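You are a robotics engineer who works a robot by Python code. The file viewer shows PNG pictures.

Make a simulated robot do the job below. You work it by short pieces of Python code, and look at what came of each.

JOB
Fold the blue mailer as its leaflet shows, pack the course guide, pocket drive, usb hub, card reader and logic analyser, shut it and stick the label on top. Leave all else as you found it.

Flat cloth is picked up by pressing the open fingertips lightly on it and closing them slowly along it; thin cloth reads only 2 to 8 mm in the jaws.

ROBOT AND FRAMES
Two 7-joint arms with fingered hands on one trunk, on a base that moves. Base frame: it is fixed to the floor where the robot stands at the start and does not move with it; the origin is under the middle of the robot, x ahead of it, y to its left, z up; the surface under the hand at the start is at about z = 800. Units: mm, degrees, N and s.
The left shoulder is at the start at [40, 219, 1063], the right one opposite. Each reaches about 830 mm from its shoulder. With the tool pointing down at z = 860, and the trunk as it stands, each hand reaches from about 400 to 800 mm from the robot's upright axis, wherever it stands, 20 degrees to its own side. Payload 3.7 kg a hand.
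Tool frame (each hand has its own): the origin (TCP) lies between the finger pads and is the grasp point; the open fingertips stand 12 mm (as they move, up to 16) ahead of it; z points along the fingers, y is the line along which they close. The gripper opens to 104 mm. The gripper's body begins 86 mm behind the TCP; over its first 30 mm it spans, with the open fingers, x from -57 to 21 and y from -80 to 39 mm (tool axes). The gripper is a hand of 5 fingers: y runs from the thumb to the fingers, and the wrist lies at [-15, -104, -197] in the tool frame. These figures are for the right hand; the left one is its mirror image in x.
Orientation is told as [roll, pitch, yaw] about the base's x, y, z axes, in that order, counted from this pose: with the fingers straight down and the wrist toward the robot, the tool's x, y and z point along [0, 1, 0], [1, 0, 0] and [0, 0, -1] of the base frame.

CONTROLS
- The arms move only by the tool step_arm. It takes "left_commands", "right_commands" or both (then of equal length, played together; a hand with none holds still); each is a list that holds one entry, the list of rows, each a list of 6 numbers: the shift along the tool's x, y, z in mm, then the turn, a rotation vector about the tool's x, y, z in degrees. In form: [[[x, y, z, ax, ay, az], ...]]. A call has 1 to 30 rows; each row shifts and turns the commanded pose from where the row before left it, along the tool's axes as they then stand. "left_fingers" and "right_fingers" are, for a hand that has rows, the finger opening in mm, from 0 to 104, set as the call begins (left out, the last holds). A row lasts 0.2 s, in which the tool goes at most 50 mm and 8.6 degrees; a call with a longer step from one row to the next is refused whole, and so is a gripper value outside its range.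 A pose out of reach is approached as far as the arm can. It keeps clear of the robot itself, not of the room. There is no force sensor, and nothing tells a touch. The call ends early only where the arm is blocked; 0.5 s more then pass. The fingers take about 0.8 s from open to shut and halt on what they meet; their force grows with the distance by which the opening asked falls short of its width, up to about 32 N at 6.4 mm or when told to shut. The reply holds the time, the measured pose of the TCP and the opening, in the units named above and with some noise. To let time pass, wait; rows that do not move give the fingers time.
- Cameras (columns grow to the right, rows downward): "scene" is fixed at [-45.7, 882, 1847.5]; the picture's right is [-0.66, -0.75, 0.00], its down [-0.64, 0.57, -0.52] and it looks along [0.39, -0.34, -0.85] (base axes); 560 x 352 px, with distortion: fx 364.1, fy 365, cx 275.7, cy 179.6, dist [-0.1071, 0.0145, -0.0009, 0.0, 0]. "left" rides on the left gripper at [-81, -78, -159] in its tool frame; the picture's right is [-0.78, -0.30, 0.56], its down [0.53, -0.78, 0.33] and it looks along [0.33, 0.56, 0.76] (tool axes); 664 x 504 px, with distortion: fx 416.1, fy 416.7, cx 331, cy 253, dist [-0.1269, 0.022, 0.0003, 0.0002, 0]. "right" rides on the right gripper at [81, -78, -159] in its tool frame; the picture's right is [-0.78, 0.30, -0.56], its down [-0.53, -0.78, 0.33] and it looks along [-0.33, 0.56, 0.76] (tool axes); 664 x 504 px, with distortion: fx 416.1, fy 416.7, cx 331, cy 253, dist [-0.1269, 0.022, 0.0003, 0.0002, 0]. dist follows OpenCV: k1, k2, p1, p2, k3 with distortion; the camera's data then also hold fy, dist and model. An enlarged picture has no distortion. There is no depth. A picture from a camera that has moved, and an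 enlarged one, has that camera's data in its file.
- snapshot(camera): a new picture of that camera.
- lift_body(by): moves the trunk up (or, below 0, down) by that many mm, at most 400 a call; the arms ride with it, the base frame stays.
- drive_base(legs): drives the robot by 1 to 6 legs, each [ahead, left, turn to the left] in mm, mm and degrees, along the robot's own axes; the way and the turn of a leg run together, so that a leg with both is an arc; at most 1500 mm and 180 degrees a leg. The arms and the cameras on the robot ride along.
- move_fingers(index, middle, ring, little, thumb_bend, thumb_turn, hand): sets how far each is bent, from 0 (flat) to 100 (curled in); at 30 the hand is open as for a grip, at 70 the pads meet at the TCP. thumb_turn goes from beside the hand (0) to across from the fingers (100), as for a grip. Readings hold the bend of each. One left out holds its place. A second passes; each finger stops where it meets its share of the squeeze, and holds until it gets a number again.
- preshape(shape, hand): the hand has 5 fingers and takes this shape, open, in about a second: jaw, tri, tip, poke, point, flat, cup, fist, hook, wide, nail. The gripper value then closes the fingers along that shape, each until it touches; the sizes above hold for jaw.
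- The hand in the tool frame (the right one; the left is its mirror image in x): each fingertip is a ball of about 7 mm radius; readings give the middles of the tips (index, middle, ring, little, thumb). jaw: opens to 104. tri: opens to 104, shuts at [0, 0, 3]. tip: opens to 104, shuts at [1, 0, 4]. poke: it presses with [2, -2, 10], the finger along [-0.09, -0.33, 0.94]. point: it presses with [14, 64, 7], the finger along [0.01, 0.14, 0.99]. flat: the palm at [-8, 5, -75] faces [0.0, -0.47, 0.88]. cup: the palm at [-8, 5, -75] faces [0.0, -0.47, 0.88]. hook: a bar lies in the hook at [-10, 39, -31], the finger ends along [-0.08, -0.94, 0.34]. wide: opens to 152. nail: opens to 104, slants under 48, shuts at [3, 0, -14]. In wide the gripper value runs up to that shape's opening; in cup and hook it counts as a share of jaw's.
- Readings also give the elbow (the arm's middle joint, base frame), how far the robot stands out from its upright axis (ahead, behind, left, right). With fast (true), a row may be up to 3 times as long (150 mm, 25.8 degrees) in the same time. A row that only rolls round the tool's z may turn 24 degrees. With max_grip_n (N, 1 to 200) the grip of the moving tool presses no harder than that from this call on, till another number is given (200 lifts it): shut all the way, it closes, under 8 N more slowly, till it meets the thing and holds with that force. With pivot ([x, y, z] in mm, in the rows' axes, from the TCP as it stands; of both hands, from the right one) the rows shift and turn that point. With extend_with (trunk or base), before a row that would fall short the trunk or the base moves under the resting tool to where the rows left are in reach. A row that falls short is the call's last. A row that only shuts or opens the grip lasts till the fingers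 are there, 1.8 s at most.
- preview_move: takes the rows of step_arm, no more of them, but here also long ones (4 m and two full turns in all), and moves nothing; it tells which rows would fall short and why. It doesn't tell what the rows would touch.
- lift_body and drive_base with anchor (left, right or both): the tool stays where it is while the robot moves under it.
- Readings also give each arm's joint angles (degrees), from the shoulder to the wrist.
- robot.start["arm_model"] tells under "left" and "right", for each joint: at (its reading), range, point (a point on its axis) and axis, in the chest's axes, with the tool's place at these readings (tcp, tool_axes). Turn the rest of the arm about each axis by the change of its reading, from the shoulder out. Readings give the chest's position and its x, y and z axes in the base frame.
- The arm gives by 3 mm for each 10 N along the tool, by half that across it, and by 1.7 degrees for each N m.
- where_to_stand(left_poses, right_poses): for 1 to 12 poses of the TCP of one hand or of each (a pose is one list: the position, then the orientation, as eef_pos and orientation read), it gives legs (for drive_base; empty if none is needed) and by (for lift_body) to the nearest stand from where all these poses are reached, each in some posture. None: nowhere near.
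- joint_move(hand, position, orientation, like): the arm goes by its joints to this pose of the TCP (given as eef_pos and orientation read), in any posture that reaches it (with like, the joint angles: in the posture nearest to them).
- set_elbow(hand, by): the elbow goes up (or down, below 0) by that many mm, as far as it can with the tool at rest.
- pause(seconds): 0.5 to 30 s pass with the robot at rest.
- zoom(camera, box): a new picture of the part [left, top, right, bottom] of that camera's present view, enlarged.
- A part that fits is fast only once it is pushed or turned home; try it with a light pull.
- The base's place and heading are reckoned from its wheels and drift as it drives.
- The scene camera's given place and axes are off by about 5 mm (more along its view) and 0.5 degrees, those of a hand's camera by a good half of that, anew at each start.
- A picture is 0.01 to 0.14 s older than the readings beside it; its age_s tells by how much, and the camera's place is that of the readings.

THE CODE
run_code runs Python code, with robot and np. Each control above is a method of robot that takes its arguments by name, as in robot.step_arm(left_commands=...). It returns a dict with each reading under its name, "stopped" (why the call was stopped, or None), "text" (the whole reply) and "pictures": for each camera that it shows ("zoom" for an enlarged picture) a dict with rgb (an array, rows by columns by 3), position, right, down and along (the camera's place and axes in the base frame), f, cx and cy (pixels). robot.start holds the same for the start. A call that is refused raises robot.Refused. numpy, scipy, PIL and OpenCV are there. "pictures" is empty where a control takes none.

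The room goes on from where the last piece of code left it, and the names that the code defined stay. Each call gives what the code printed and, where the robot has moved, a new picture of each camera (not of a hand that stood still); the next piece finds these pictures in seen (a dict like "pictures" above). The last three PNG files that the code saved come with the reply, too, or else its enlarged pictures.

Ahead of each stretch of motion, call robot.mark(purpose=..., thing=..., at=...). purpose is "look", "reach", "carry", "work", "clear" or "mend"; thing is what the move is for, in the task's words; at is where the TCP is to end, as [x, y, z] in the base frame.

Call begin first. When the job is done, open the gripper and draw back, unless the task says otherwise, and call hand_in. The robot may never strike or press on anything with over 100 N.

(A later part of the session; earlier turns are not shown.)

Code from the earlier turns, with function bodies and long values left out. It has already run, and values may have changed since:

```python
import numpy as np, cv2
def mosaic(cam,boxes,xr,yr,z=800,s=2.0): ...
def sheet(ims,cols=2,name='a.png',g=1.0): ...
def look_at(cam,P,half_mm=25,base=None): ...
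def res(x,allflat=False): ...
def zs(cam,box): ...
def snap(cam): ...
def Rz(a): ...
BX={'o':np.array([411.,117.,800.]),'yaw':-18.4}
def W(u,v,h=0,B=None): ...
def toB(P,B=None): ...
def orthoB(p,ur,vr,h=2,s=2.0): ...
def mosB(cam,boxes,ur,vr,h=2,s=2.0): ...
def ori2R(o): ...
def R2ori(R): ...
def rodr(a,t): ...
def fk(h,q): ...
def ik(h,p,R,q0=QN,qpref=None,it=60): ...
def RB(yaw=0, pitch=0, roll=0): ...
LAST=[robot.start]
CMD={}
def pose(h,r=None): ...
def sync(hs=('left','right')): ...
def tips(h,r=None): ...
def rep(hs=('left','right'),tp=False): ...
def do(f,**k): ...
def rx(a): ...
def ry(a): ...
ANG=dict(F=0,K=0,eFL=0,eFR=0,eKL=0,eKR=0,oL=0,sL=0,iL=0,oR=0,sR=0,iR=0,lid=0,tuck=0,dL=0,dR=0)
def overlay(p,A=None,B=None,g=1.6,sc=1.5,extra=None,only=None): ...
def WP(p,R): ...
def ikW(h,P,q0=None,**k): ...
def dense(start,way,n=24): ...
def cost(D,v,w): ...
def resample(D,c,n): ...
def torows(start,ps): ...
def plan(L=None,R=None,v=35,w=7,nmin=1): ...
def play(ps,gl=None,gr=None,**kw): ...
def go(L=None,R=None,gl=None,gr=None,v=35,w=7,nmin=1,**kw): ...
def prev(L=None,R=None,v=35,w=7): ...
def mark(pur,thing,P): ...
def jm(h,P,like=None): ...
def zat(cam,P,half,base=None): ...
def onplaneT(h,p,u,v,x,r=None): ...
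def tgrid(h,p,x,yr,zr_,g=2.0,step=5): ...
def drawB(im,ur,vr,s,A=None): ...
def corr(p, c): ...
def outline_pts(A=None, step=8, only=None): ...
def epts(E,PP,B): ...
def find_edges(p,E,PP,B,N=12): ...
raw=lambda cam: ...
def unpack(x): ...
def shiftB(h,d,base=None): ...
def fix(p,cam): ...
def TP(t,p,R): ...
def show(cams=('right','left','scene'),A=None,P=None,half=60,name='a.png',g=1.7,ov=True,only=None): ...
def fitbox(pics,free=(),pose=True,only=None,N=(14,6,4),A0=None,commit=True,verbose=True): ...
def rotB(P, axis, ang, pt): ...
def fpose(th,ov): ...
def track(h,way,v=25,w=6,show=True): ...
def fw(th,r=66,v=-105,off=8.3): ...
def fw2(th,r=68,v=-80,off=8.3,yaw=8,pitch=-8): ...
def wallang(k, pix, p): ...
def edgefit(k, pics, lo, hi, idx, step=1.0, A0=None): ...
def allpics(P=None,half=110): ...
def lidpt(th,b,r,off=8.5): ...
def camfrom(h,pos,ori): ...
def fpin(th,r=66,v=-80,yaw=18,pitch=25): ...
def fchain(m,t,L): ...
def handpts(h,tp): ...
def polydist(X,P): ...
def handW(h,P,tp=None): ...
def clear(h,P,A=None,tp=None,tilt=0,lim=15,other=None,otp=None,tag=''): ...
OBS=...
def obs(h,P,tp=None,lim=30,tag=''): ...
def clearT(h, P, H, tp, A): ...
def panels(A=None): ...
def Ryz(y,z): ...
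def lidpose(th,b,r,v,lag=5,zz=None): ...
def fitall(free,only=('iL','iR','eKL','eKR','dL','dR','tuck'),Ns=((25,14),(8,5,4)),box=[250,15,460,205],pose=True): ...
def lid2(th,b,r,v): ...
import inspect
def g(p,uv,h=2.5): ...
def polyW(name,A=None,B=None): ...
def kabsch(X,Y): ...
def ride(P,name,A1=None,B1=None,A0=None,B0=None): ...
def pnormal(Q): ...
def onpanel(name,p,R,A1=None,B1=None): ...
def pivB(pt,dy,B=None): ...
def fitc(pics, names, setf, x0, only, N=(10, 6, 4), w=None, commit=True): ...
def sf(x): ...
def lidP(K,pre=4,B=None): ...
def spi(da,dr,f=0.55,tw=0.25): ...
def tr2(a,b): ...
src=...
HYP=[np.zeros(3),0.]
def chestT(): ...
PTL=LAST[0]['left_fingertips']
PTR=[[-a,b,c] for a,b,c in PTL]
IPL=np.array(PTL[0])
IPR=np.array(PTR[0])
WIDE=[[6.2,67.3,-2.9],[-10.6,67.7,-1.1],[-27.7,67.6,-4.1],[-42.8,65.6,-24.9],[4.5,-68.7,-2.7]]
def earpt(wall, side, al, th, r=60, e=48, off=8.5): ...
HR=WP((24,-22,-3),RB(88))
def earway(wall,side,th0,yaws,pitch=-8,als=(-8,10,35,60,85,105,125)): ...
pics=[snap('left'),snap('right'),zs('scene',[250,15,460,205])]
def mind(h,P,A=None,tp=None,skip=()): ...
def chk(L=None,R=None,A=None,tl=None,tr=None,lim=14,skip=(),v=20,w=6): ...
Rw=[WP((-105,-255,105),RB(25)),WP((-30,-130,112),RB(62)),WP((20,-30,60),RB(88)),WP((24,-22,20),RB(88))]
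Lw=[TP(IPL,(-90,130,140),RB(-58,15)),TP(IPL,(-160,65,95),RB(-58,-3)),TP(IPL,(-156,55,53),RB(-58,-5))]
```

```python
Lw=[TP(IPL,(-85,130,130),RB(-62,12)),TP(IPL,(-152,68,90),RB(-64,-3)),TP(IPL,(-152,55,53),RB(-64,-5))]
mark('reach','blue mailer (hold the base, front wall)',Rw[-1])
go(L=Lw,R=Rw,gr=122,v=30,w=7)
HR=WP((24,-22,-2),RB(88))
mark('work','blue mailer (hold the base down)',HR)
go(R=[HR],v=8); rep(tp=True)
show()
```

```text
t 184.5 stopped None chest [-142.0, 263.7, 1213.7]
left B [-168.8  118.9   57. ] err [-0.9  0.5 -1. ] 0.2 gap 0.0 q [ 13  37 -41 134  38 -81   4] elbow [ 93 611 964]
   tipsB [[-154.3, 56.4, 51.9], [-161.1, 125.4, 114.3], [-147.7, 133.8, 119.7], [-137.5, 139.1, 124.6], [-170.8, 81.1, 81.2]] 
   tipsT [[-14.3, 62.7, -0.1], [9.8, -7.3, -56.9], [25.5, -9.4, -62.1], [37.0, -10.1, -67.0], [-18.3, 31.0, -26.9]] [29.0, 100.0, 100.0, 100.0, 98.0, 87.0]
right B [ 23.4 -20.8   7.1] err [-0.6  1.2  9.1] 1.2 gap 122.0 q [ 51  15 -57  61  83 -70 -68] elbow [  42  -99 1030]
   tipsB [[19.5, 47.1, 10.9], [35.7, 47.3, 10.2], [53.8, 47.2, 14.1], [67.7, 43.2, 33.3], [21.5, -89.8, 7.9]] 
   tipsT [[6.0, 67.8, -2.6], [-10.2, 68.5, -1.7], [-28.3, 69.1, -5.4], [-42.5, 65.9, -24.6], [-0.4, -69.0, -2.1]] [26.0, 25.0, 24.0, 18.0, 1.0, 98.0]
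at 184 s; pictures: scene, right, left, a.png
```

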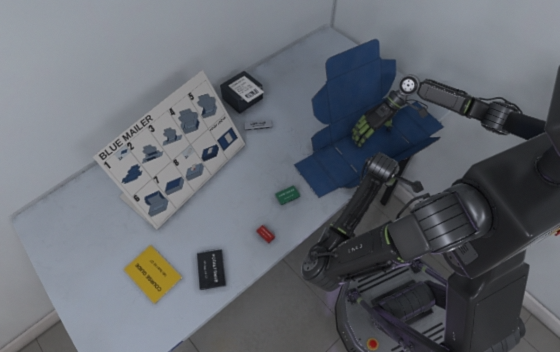

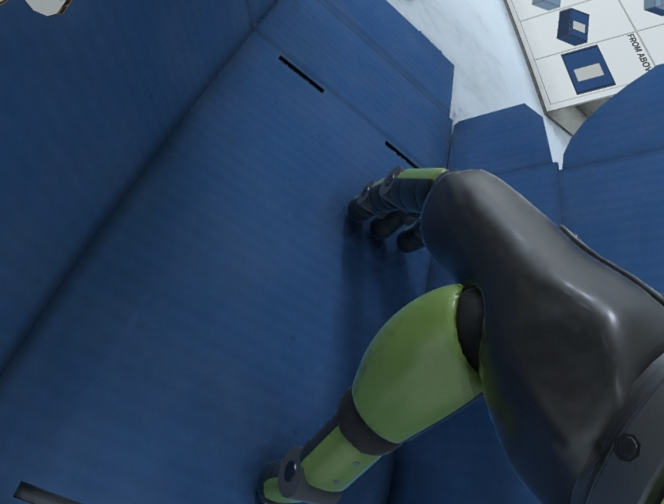

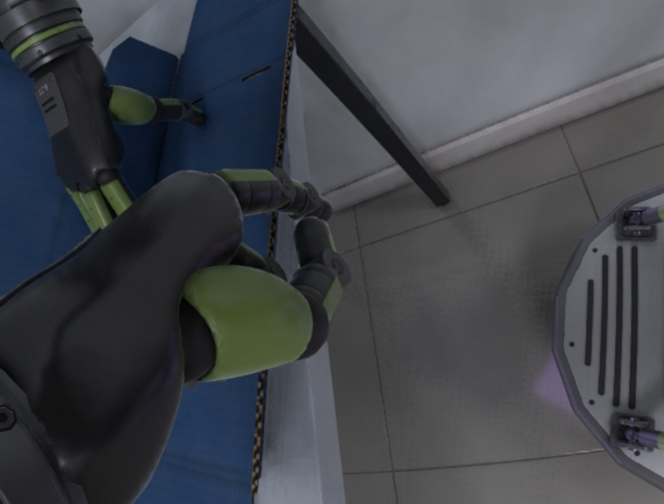

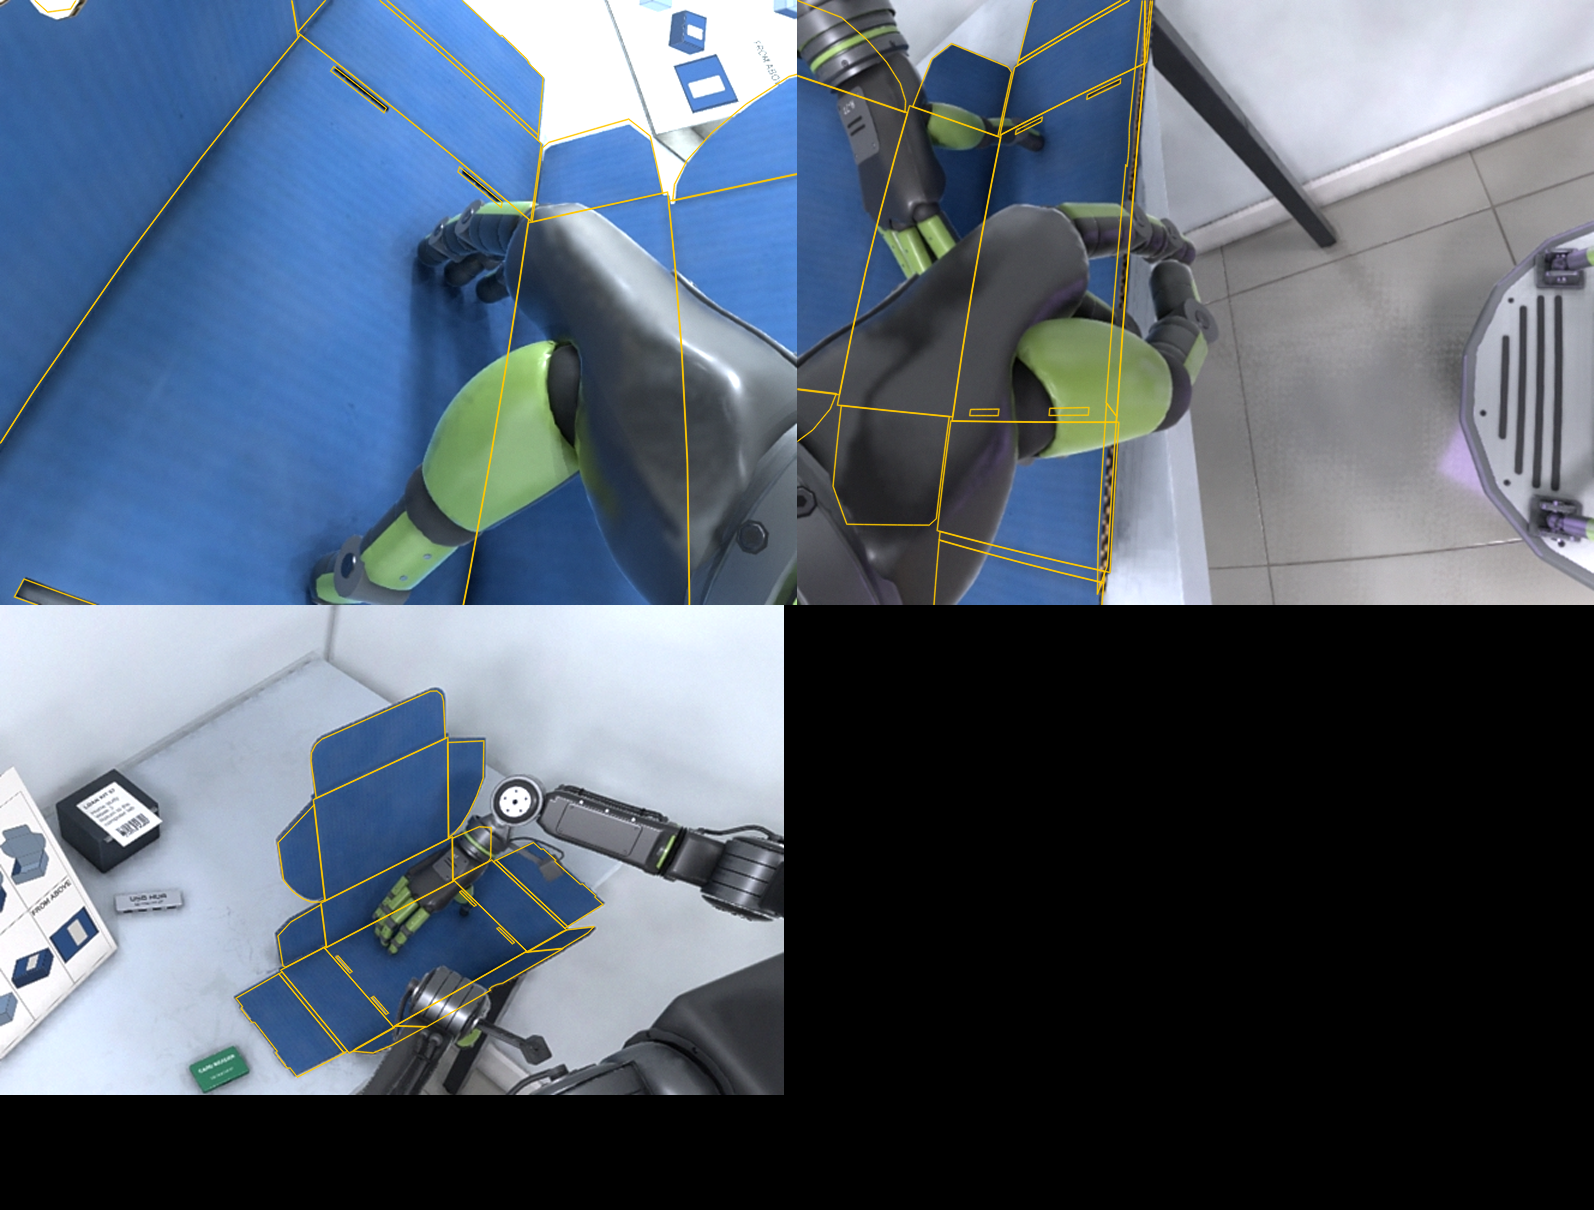

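```python
PTL=LAST[0]['left_fingertips']; IPL=np.array(PTL[0])
def fwp(F,r=66,v=40,yaw=-58,pitch=0):
    t=np.radians(F); return TP(IPL,(-81.5-r*np.cos(t)-8.5*np.sin(t),v,1.5+r*np.sin(t)-8.5*np.cos(t)),RB(yaw,pitch))
Fs=(60,75,90,105,120,132,143); way=[fwp(F,yaw=np.interp(F,[55,110],[-62,-48]),pitch=np.interp(F,[55,140],[-4,4]),v=np.interp(F,[55,90],[50,38])) for F in Fs]
for F,P in zip(Fs,way): clear('left',P,{'F':F},other=pose('right'),tag=F); clear('right',pose('right'),{'F':F},lim=25)
mark('work','blue mailer (front wall up)',way[-1])
go(L=way,v=14,w=6); rep(tp=True)
ANG['F']=138
pics=[snap('left'),snap('right'),zs('scene',[250,15,460,205])]
for N in ((20,12),(8,5,4)):
    fitbox(pics,free=('F','eFL','eFR'),only=['iL','iR','eKR','eKL','eFR','eFL','dL','dR','slotLK'],N=N)
print(BX); show()
```

```text
60 left [-140, 110, 58] F:indextip -5
 right [23, -21, 7] base:thumbtip -2; K:littletip 16; table:thumbtip 1
75 left [-129, 103, 65] F:indextip -1
 right [23, -21, 7] base:thumbtip -2; K:littletip 16; table:thumbtip 1
90 left [-116, 97, 68] F:indextip 0
 right [23, -21, 7] base:thumbtip -2; K:littletip 16; table:thumbtip 1
105 left [-103, 95, 67] F:indextip 0
 right [23, -21, 7] base:thumbtip -2; K:littletip 16; table:thumbtip 1
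120 left [-87, 94, 60] F:indextip 0
 right [23, -21, 7] base:thumbtip -2; K:littletip 16; table:thumbtip 1
132 left [-75, 94, 53] F:indextip 0
 right [23, -21, 7] base:thumbtip -2; K:littletip 16; table:thumbtip 1
143 left [-65, 94, 44] F:indextip 0; HAND indextip/index 37
 right [23, -21, 7] base:thumbtip -2; K:littletip 16; table:thumbtip 1
t 186.8 stopped None chest [-141.3, 265.3, 1214.7]
left B [-67.6  96.   44.1] err [-2.4  2.   0.6] 0.9 gap 96.1 q [ 15  30 -37 120  30 -69   8] elbow [ 97 573 948]
   tipsB [[-38.9, 41.2, 47.4], [-67.9, 111.6, 100.2], [-57.8, 123.9, 105.1], [-49.9, 132.4, 109.9], [-62.2, 62.5, 73.5]] 
   tipsT [[-14.8, 60.1, 1.7], [9.8, -7.3, -56.9], [25.5, -9.4, -62.1], [37.0, -10.1, -67.0], [-18.3, 31.0, -26.9]] [31.0, 100.0, 100.0, 100.0, 98.0, 87.0]
right B [ 23.  -18.1   5.2] err [-1.   3.9  7.2] 1.3 gap 123.7 q [ 51  15 -57  60  83 -70 -68] elbow [  41  -98 1029]
   tipsB [[19.6, 49.8, 8.8], [37.7, 51.3, 8.8], [53.9, 49.7, 12.1], [67.6, 45.7, 31.5], [18.3, -87.0, 8.0]] 
   tipsT [[6.0, 67.8, -2.6], [-12.0, 70.0, -2.3], [-28.3, 69.1, -5.4], [-42.5, 65.9, -24.6], [1.9, -69.0, -3.9]] [26.0, 24.0, 24.0, 18.0, 0.0, 99.0]
fit [1, 24, 111] rms 2.45 shiftB [7.5 1.4] dyaw -0.87 {'F': np.float64(107.4), 'eFL': np.float64(-1.5), 'eFR': np.float64(-0.0)}
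fit [0, 25, 104] rms 1.44 shiftB [ 0.4 -0.3] dyaw 0.1 {'F': np.float64(107.4), 'eFL': np.float64(-1.5), 'eFR': np.float64(-0.0)}
{'o': array([324.67193103, 105.64205487, 801.7       ]), 'yaw': np.float64(-10.82982455779408)}
at 187 s; pictures: scene, left, a.png
```

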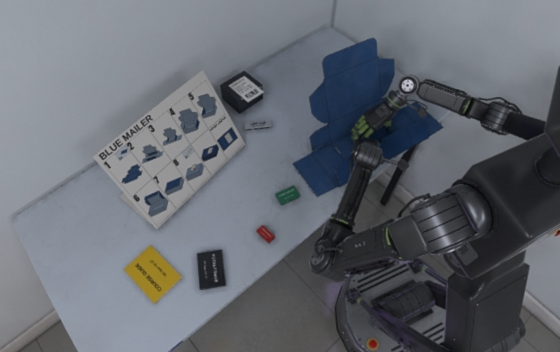

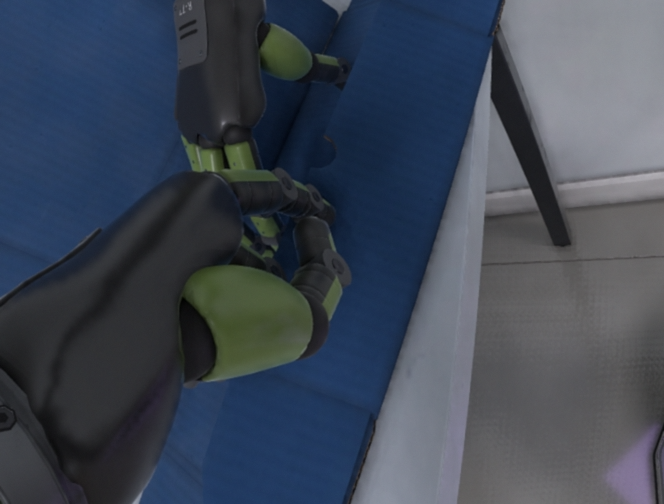

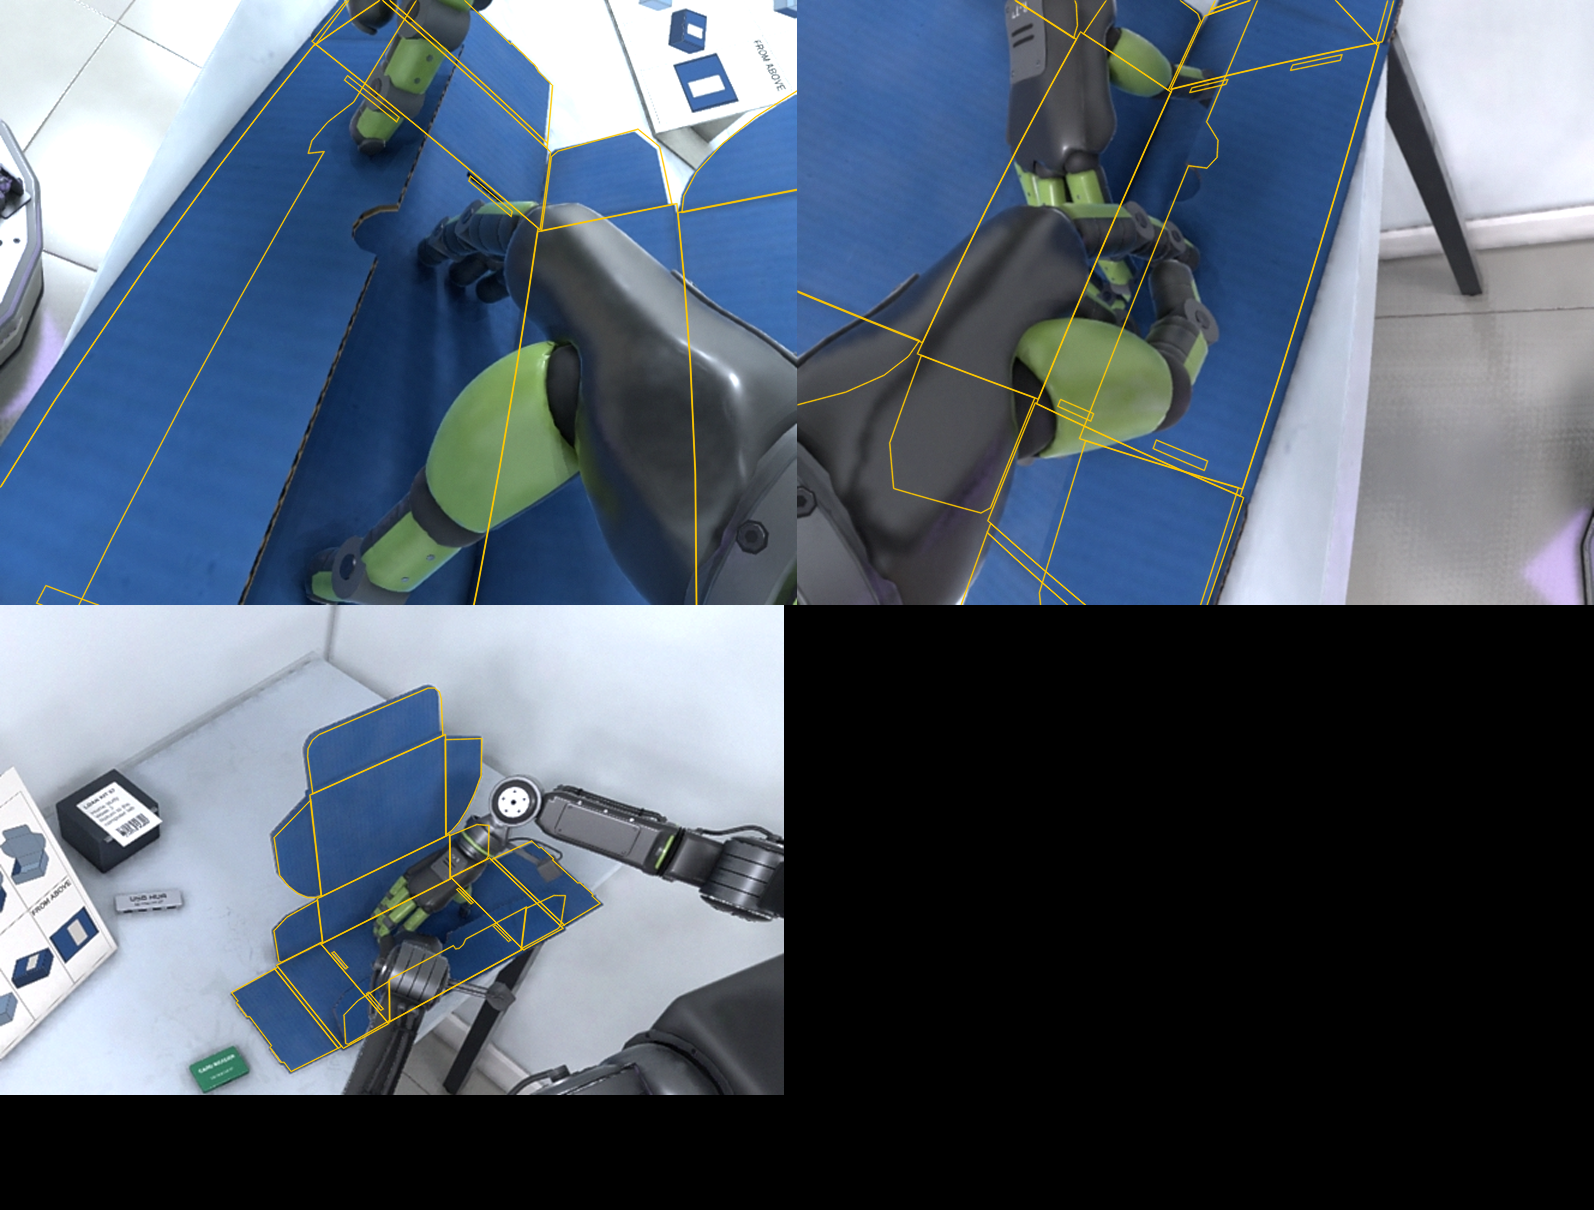

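```python
way=[fwp(141,r=62,v=40,yaw=-48,pitch=4),fwp(148,r=63,v=40,yaw=-48,pitch=4)]
mark('work','blue mailer (crease the front wall)',way[-1])
go(L=way,v=6,w=6); rep(('left',),tp=True)
pr=snap('right'); print('F',edgefit('F',[pr],110,160,{'F':[1,7]}))
sheet([overlay(pr,{'F':143},g=1.8,sc=1.2),overlay(snap('left'),{'F':143},g=1.8,sc=1.2)],2,'b.png')
EW=earway(-1,1,73,(60,85))
back=[fwp(120,r=62,v=45,yaw=-50,pitch=2),fwp(95,r=62,v=60,yaw=-54),fwp(72,r=60,v=90,yaw=-56,pitch=-4),TP(IPL,(-128,130,48),RB(-58,-6)),TP(IPL,(-124,184,44),RB(-60,-8))]
chk(back[2:],A={'F':72},tl=PTL)
mark('reach','blue mailer (front left ear)',back[-1])
go(L=back,v=22,w=6); rep(tp=True)
ANG.update(F=74,eFL=0,eFR=0)
pics=[snap('left'),snap('right'),zs('scene',[250,15,460,205])]
for N in ((20,12),(8,5,4)):
    fitbox(pics,free=('F','eFL','eFR','K'),only=['iL','iR','eKR','eKL','eFR','eFL','dL','dR','slot','F'],N=N)
print(BX,edgefit('F',pics[:2],55,100,{'F':[1,7]})); show()
```

```text
t 187.9 stopped None chest [-141.6, 265.3, 1214.7]
left B [-66.5  95.3  40.3] err [-2.7 -0.8  2.7] 1.7 gap 0.0 q [ 16  31 -37 118  33 -66   6] elbow [102 578 951]
   tipsB [[-34.6, 37.4, 47.7], [-67.1, 111.3, 96.2], [-56.9, 123.6, 101.1], [-48.9, 132.0, 105.9], [-61.5, 61.9, 70.0]] 
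   tipsT [[-14.0, 65.0, -1.3], [9.8, -7.3, -56.9], [25.5, -9.4, -62.1], [37.0, -10.1, -67.0], [-18.3, 31.0, -26.9]] [27.0, 100.0, 100.0, 100.0, 98.0, 87.0]
F per camera [(110.0, 0.0)]
F 110.0
rows 10 {('left', 'F'): (-7, 'thumb', 1), ('left', 'eFL'): (4, 'thumb', 2)}
left max err 0.0 end q [19, 69, -46, 129, 59, -55, 0] elbow [108.0, 718.0, 1102.0] min y elbow/wrist 593 333 min z elbow 966
    q4 120.0 132.0 q6 -70.0 -55.0
t 190.7 stopped None chest [-138.5, 265.5, 1214.0]
left B [-142.3  245.7   50.1] err [ 0.4  0.8 -2.5] 0.2 gap 96.1 q [  4  60 -25 130  58 -66  -7] elbow [  78  705 1049]
   tipsB [[-123.6, 185.0, 41.3], [-133.5, 250.2, 107.5], [-120.6, 259.2, 112.9], [-110.7, 265.0, 117.9], [-141.0, 206.8, 72.5]] 
   tipsT [[-14.1, 62.6, 0.3], [9.8, -7.3, -56.9], [25.5, -9.4, -62.1], [37.0, -10.1, -67.0], [-18.3, 31.0, -26.9]] [29.0, 100.0, 100.0, 100.0, 98.0, 87.0]
right B [ 18.7 -20.    6. ] err [2.3 3.  8. ] 1.6 gap 123.0 q [ 51  15 -57  61  83 -70 -68] elbow [  44  -97 1032]
   tipsB [[14.5, 47.9, 10.1], [31.2, 47.4, 9.0], [48.8, 48.2, 13.4], [62.6, 44.2, 32.7], [13.3, -87.5, 8.7]] 
   tipsT [[6.0, 67.8, -2.6], [-10.7, 67.7, -1.3], [-28.3, 69.1, -5.4], [-42.5, 65.9, -24.6], [3.5, -67.6, -4.3]] [26.0, 25.0, 24.0, 18.0, 0.0, 99.0]
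fit [26, 25, 109] rms 2.34 shiftB [ 4.3 -0.1] dyaw -0.21 {'F': np.float64(71.6), 'eFL': np.float64(-2.5), 'eFR': np.float64(2.8), 'K': np.float64(66.5)}
fit [26, 25, 103] rms 1.47 shiftB [ 0.6 -0.2] dyaw 0.11 {'F': np.float64(71.0), 'eFL': np.float64(-1.9), 'eFR': np.float64(2.9), 'K': np.float64(66.7)}
F per camera [(84.0, 0.0), (70.0, 0.05)]
{'o': array([329.42092173, 104.42095705, 801.7       ]), 'yaw': np.float64(-10.92621867861149)} 70.0
at 191 s; pictures: scene, left, b.png, a.png
```

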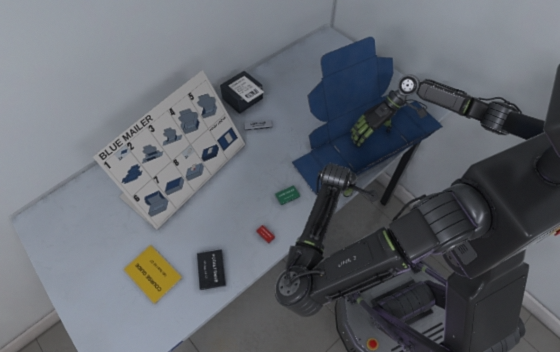

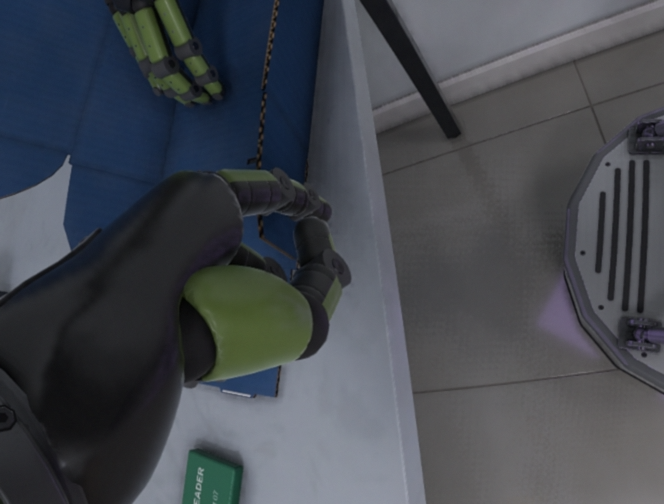

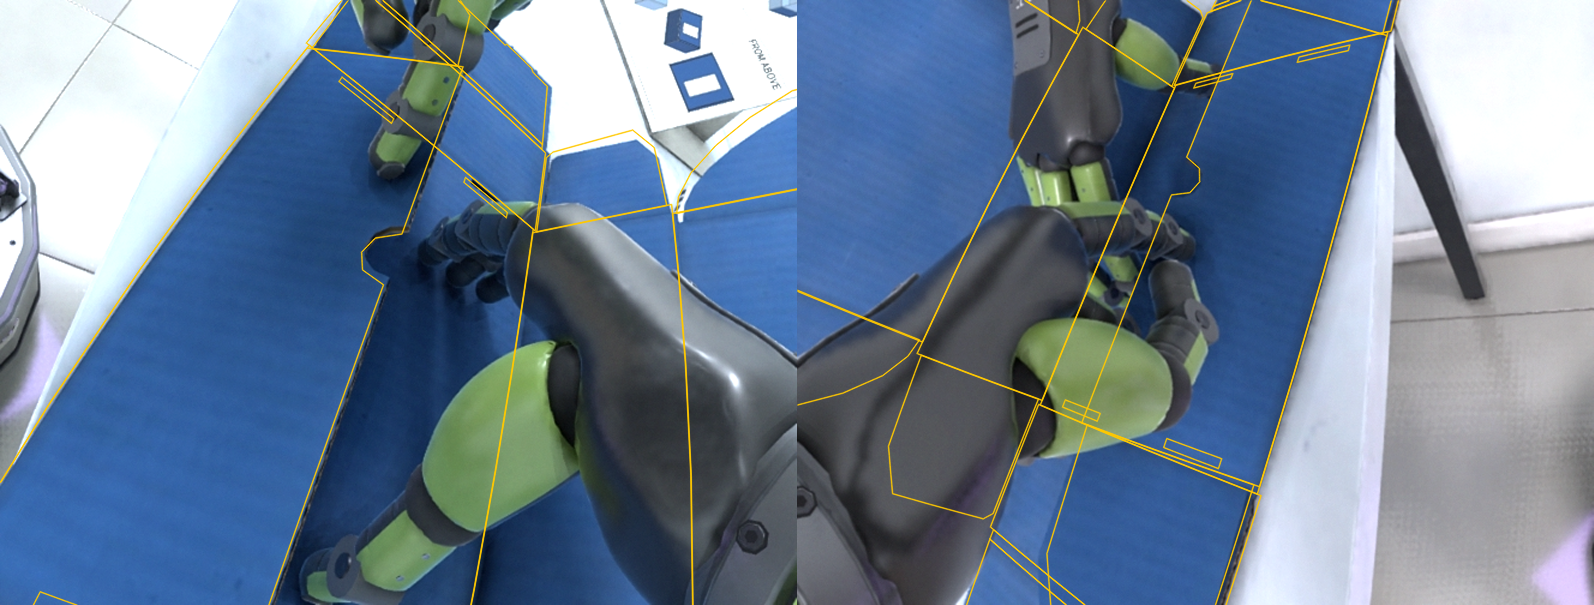

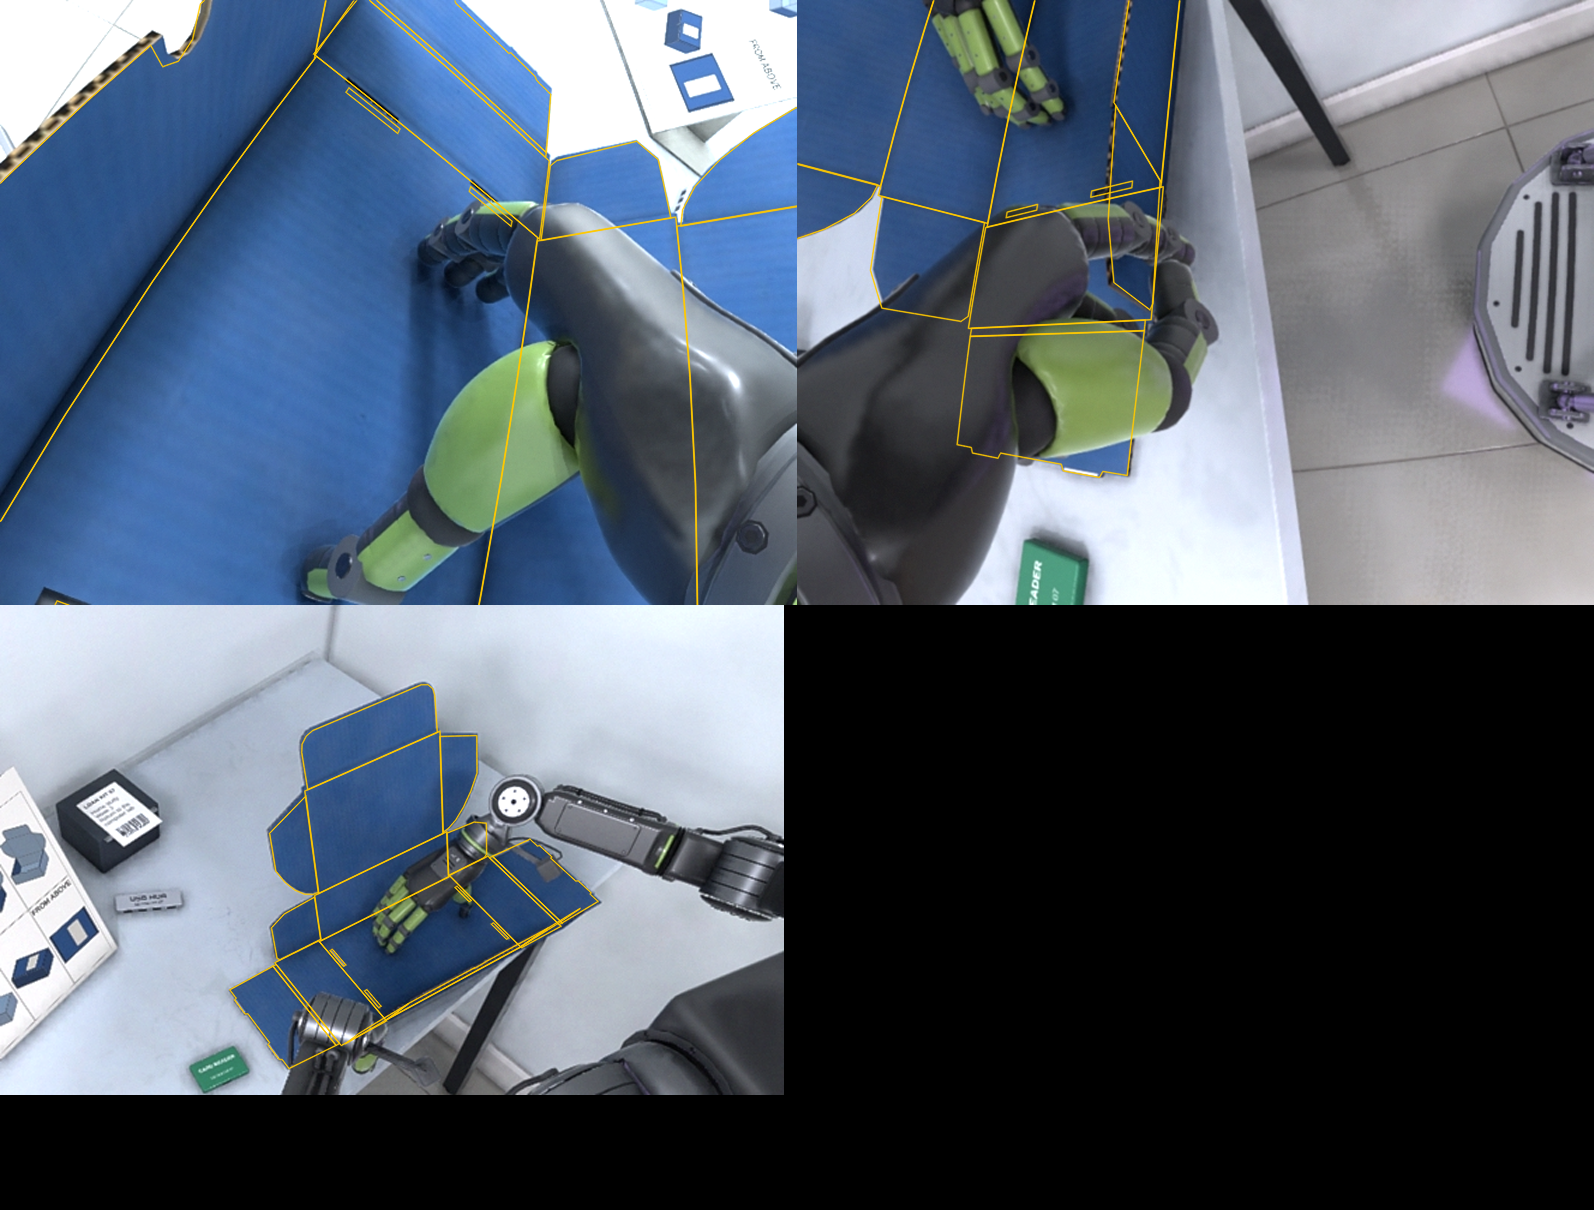

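```python
ANG.update(eFL=0,eFR=0,K=68)
PTL=LAST[0]['left_fingertips']; IPL=np.array(PTL[0]); PTR=[[-a,b,c] for a,b,c in PTL]; IPR=np.array(PTR[0])
EW=earway(-1,1,71,(60,80),als=(10,35,60,85,105,122,135))
for al,th,P in EW: clear('left',P,{'F':th,'eFL':al},other=pose('right'),tag=al,lim=12); clear('right',pose('right'),{'F':th,'eFL':al},lim=-3)
way=[P for _,_,P in EW]
mark('work','blue mailer (front left ear in)',way[-1])
go(L=way,v=16,w=6); rep(tp=True)
ANG.update(F=67,eFL=132)
show()
```

```text
10 left [-106, 244, 54] eFL:index -4
 right [14, -20, 6] 
35 left [-74, 239, 58] eFL:index 0
 right [14, -20, 6] 
60 left [-52, 223, 63] eFL:indextip 0
 right [14, -20, 6] 
85 left [-43, 200, 70] eFL:indextip 0
 right [14, -20, 6] 
105 left [-42, 179, 74] eFL:indextip 0
 right [14, -20, 6] 
122 left [-47, 161, 74] eFL:indextip 0
 right [14, -20, 6] 
135 left [-53, 150, 71] eFL:indextip 0
 right [14, -20, 6] 
t 193.6 stopped None chest [-140.5, 265.3, 1214.5]
left B [-52.3 151.1  68.3] err [ 0.8  1.6 -2.6] 0.2 gap 96.1 q [ 34  37 -40 106  64 -82 -28] elbow [ 174  580 1009]
   tipsB [[-55.3, 87.8, 60.7], [-42.5, 152.1, 125.7], [-27.3, 156.2, 131.1], [-16.0, 158.2, 136.1], [-64.2, 113.9, 90.6]] 
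   tipsT [[-14.2, 62.2, -1.2], [9.8, -7.3, -56.9], [25.5, -9.4, -62.1], [37.0, -10.1, -67.0], [-18.3, 31.0, -26.9]] [29.0, 100.0, 100.0, 100.0, 98.0, 87.0]
right B [ 13.5 -19.3   5.8] err [1.9 3.3 7.8] 1.4 gap 123.1 q [ 51  15 -57  61  83 -70 -68] elbow [  43  -98 1027]
   tipsB [[9.3, 48.6, 9.8], [26.0, 48.0, 8.6], [43.6, 48.8, 12.9], [57.5, 44.9, 32.2], [8.2, -88.3, 9.1]] 
   tipsT [[6.0, 67.8, -2.6], [-10.7, 67.7, -1.3], [-28.3, 69.1, -5.4], [-42.5, 65.9, -24.6], [3.3, -69.0, -4.8]] [26.0, 25.0, 24.0, 18.0, 0.0, 97.0]
at 194 s; pictures: scene, left, a.png
```

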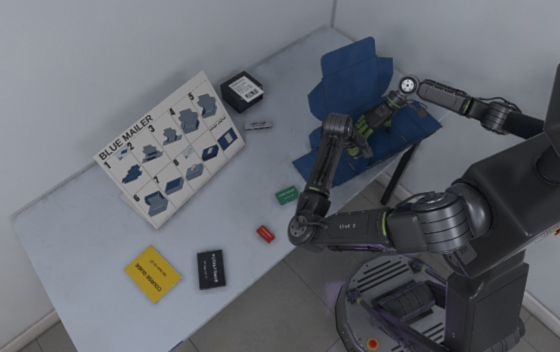

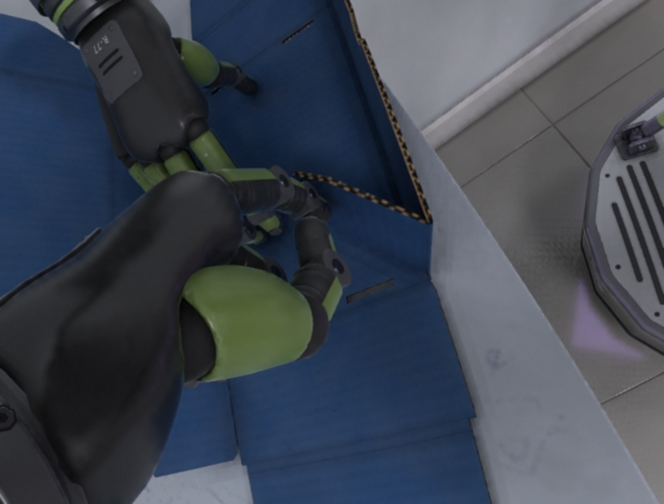

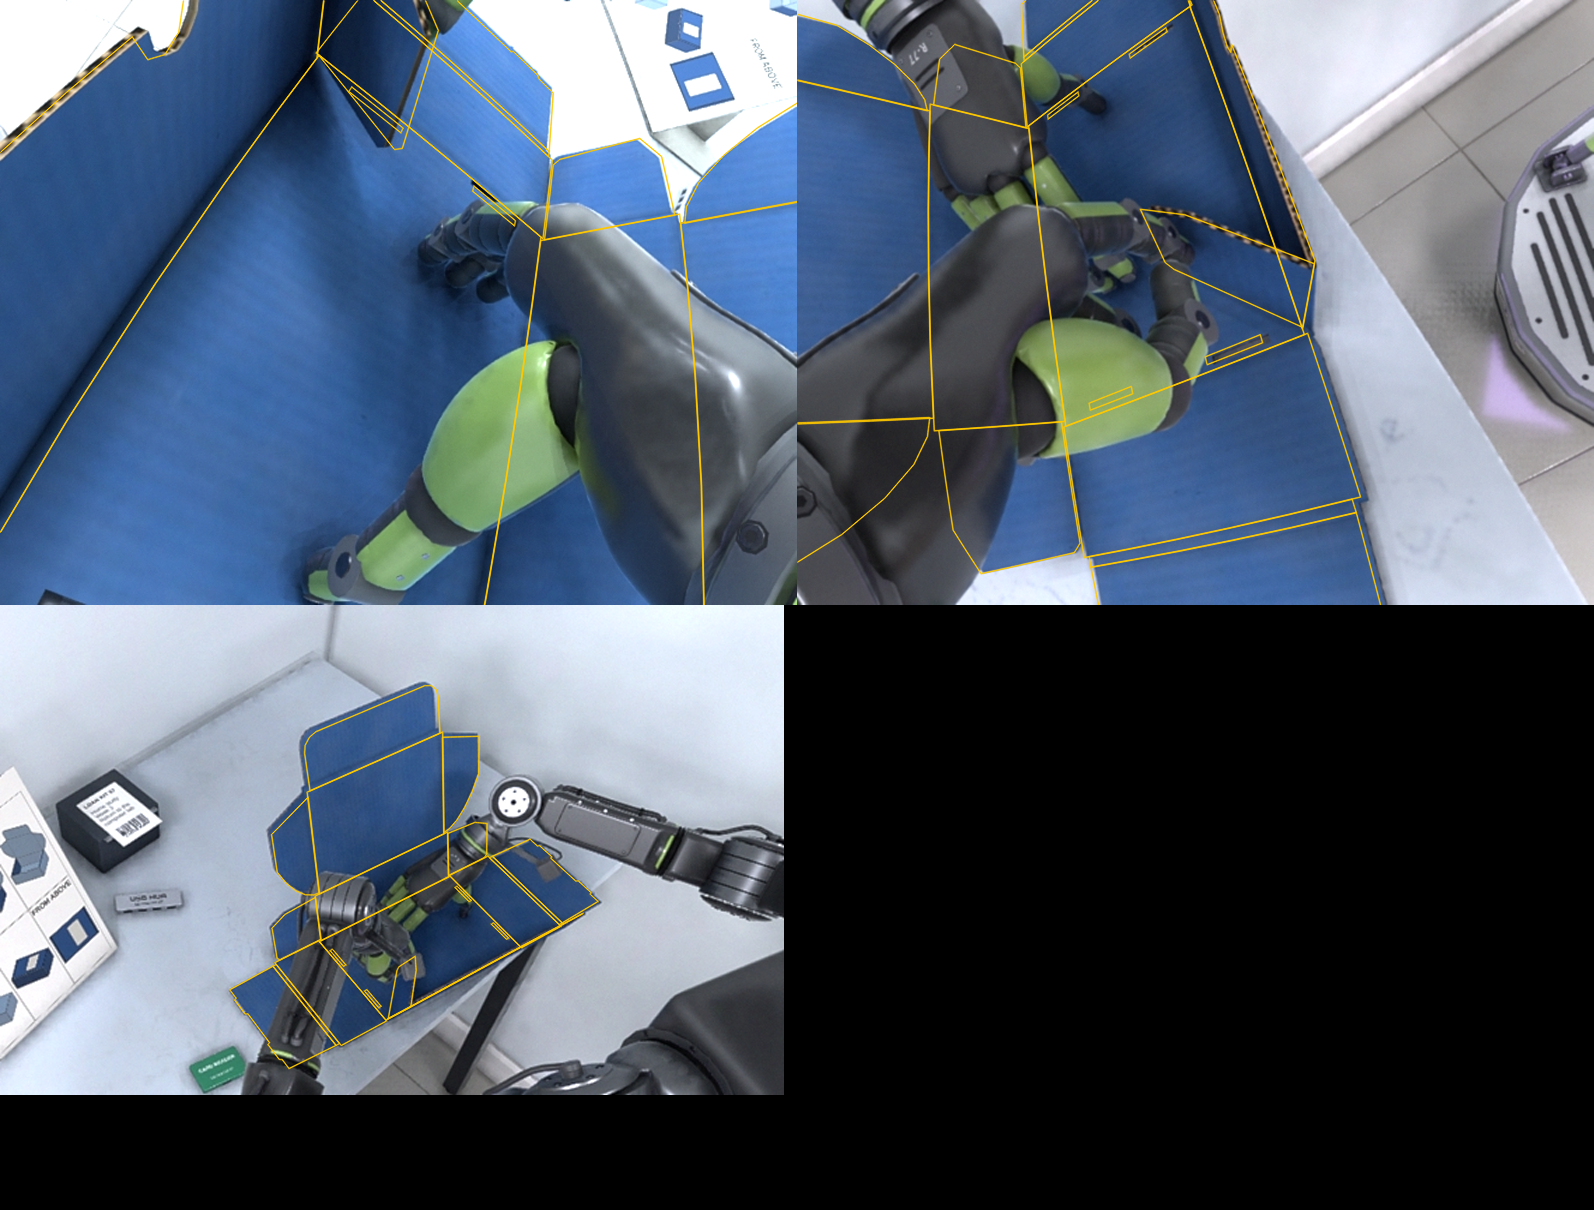

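```python
ANG.update(F=71,eFL=66,K=67.5)
def ept(wall,side,al,th,yaw,r=60,e=44,off=8.5,pitch=-8):
    return TP(IPL if side>0 else IPR,earpt(wall,side,al,th,r,e,off),RB(-side*yaw,pitch))
w1=[ept(-1,1,105,70,78),ept(-1,1,75,71,78,r=64)]
w2=[TP(IPL,(-22,172,62),RB(-80,-8)),TP(IPL,(30,212,56),RB(-84,-4)),TP(IPL,(95,222,46),RB(-88,0)),TP(IPL,(121,208,40),RB(-88,0)),TP(IPL,(120,186,38),RB(-88,0))]
chk(w1+w2,skip=('eFL',))
for P in w2: clear('left',P,lim=20)
EW=[(al,th,ept(1,1,al,th,yw,pitch=pt,r=r)) for al,th,yw,pt,r in ((5,72,88,0,62),(22,79,86,-3,61),(45,77,80,-6,60),(70,72,72,-8,60),(95,67,64,-8,60),(118,63,57,-8,60),(135,61,52,-8,60))]
for al,th,P in EW: clear('left',P,{'K':th,'eKL':al},other=pose('right'),tag=al,lim=14); clear('right',pose('right'),{'K':th,'eKL':al},lim=10)
prev(L=w1+w2+[P for _,_,P in EW])
```

```text
rows 15 {('left', 'eKL'): (5, 'index', 14)}
left max err 0.0 end q [63, 25, -49, 29, 92, -79, -89] elbow [256.0, 490.0, 1093.0] min y elbow/wrist 490 357 min z elbow 1031
    q4 27.0 105.0 q6 -80.0 -70.0
 left [-19, 235, 71] eFL:indextip 11
 left [37, 276, 61] 
 left [107, 285, 46] eKL:indextip 14
 left [133, 271, 40] eKL:indextip 13
 left [132, 249, 38] eKL:index 5
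5 left [110, 248, 43] eKL:index -6
 right [13, -19, 6] base:middletip -1; table:middletip 2
22 left [85, 246, 51] eKL:index -1
 right [13, -19, 6] base:middletip -1; table:middletip 2
45 left [59, 235, 59] eKL:index 0; dL:palm 12
 right [13, -19, 6] base:middletip -1; table:middletip 2
70 left [39, 214, 69] eKL:indextip 0
 right [13, -19, 6] base:middletip -1; table:middletip 2
95 left [29, 188, 75] eKL:indextip 0
 right [13, -19, 6] base:middletip -1; table:middletip 2
118 left [29, 161, 76] eKL:indextip 1
 right [13, -19, 6] base:middletip -1; table:middletip 2
135 left [33, 144, 72] eKL:indextip 1; HAND indextip/littletip 39
 right [13, -19, 6] base:middletip -1; table:middletip 2
PREVIEW 15 every row is in reach
left fingertips at the last pose, as now bent (base frame): [[407.0, 179.0, 865.0], [400.0, 244.0, 930.0], [413.0, 252.0, 936.0], [423.0, 257.0, 940.0], [391.0, 201.0, 895.0]]
at 194 s; pictures: scene
```

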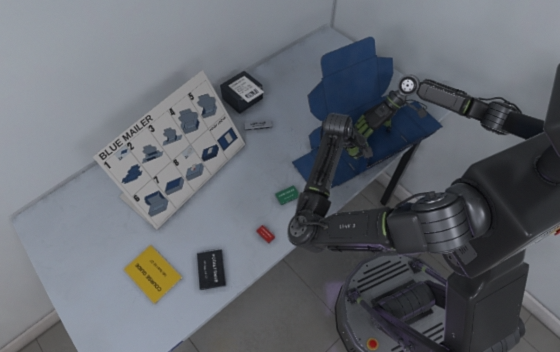

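```python
w2=[TP(IPL,(-22,172,62),RB(-80,-8)),TP(IPL,(30,212,56),RB(-80,-4)),TP(IPL,(95,222,46),RB(-82,2)),TP(IPL,(122,208,40),RB(-82,2)),TP(IPL,(122,185,38),RB(-82,2))]
mark('reach','blue mailer (back left ear)',w2[-1])
go(L=w1+w2,v=24,w=6)
EW=[(al,th,ept(1,1,al,th,yw,pitch=pt,r=r)) for al,th,yw,pt,r in ((5,72,82,1,61),(22,79,81,-3,60),(45,77,77,-6,60),(70,72,71,-8,60),(95,67,64,-8,60),(118,63,57,-8,60),(135,61,52,-8,60))]
way=[P for _,_,P in EW]
mark('work','blue mailer (back left ear in)',way[-1])
go(L=way,v=16,w=6); rep(tp=True)
ANG.update(K=62,eKL=134)
show()
```

```text
t 199.5 stopped None chest [-139.0, 264.5, 1215.0]
left B [ 33.9 143.8  70.4] err [ 0.5  0.2 -2.1] 0.3 gap 0.0 q [ 40  30 -39  93  51 -79  -8] elbow [ 195  538 1005]
   tipsB [[61.2, 85.7, 61.0], [42.3, 149.3, 127.7], [53.9, 160.0, 133.1], [63.0, 167.1, 138.0], [40.7, 105.4, 92.7]] 
   tipsT [[-14.1, 63.3, 0.5], [9.8, -7.3, -56.9], [25.5, -9.4, -62.1], [37.0, -10.1, -67.0], [-18.3, 31.0, -26.9]] [28.0, 100.0, 100.0, 100.0, 98.0, 87.0]
right B [ 13.5 -19.5   5.9] err [1.9 3.1 7.9] 1.5 gap 122.8 q [ 51  15 -57  61  83 -70 -68] elbow [  42  -98 1028]
   tipsB [[9.4, 48.4, 10.0], [26.1, 47.8, 8.9], [43.6, 48.6, 13.2], [57.5, 44.6, 32.5], [8.8, -88.6, 7.9]] 
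   tipsT [[6.0, 67.8, -2.6], [-10.7, 67.7, -1.3], [-28.3, 69.1, -5.4], [-42.5, 65.9, -24.6], [2.8, -69.1, -3.6]] [26.0, 25.0, 24.0, 18.0, 0.0, 97.0]
at 200 s; pictures: scene, left, a.png
```

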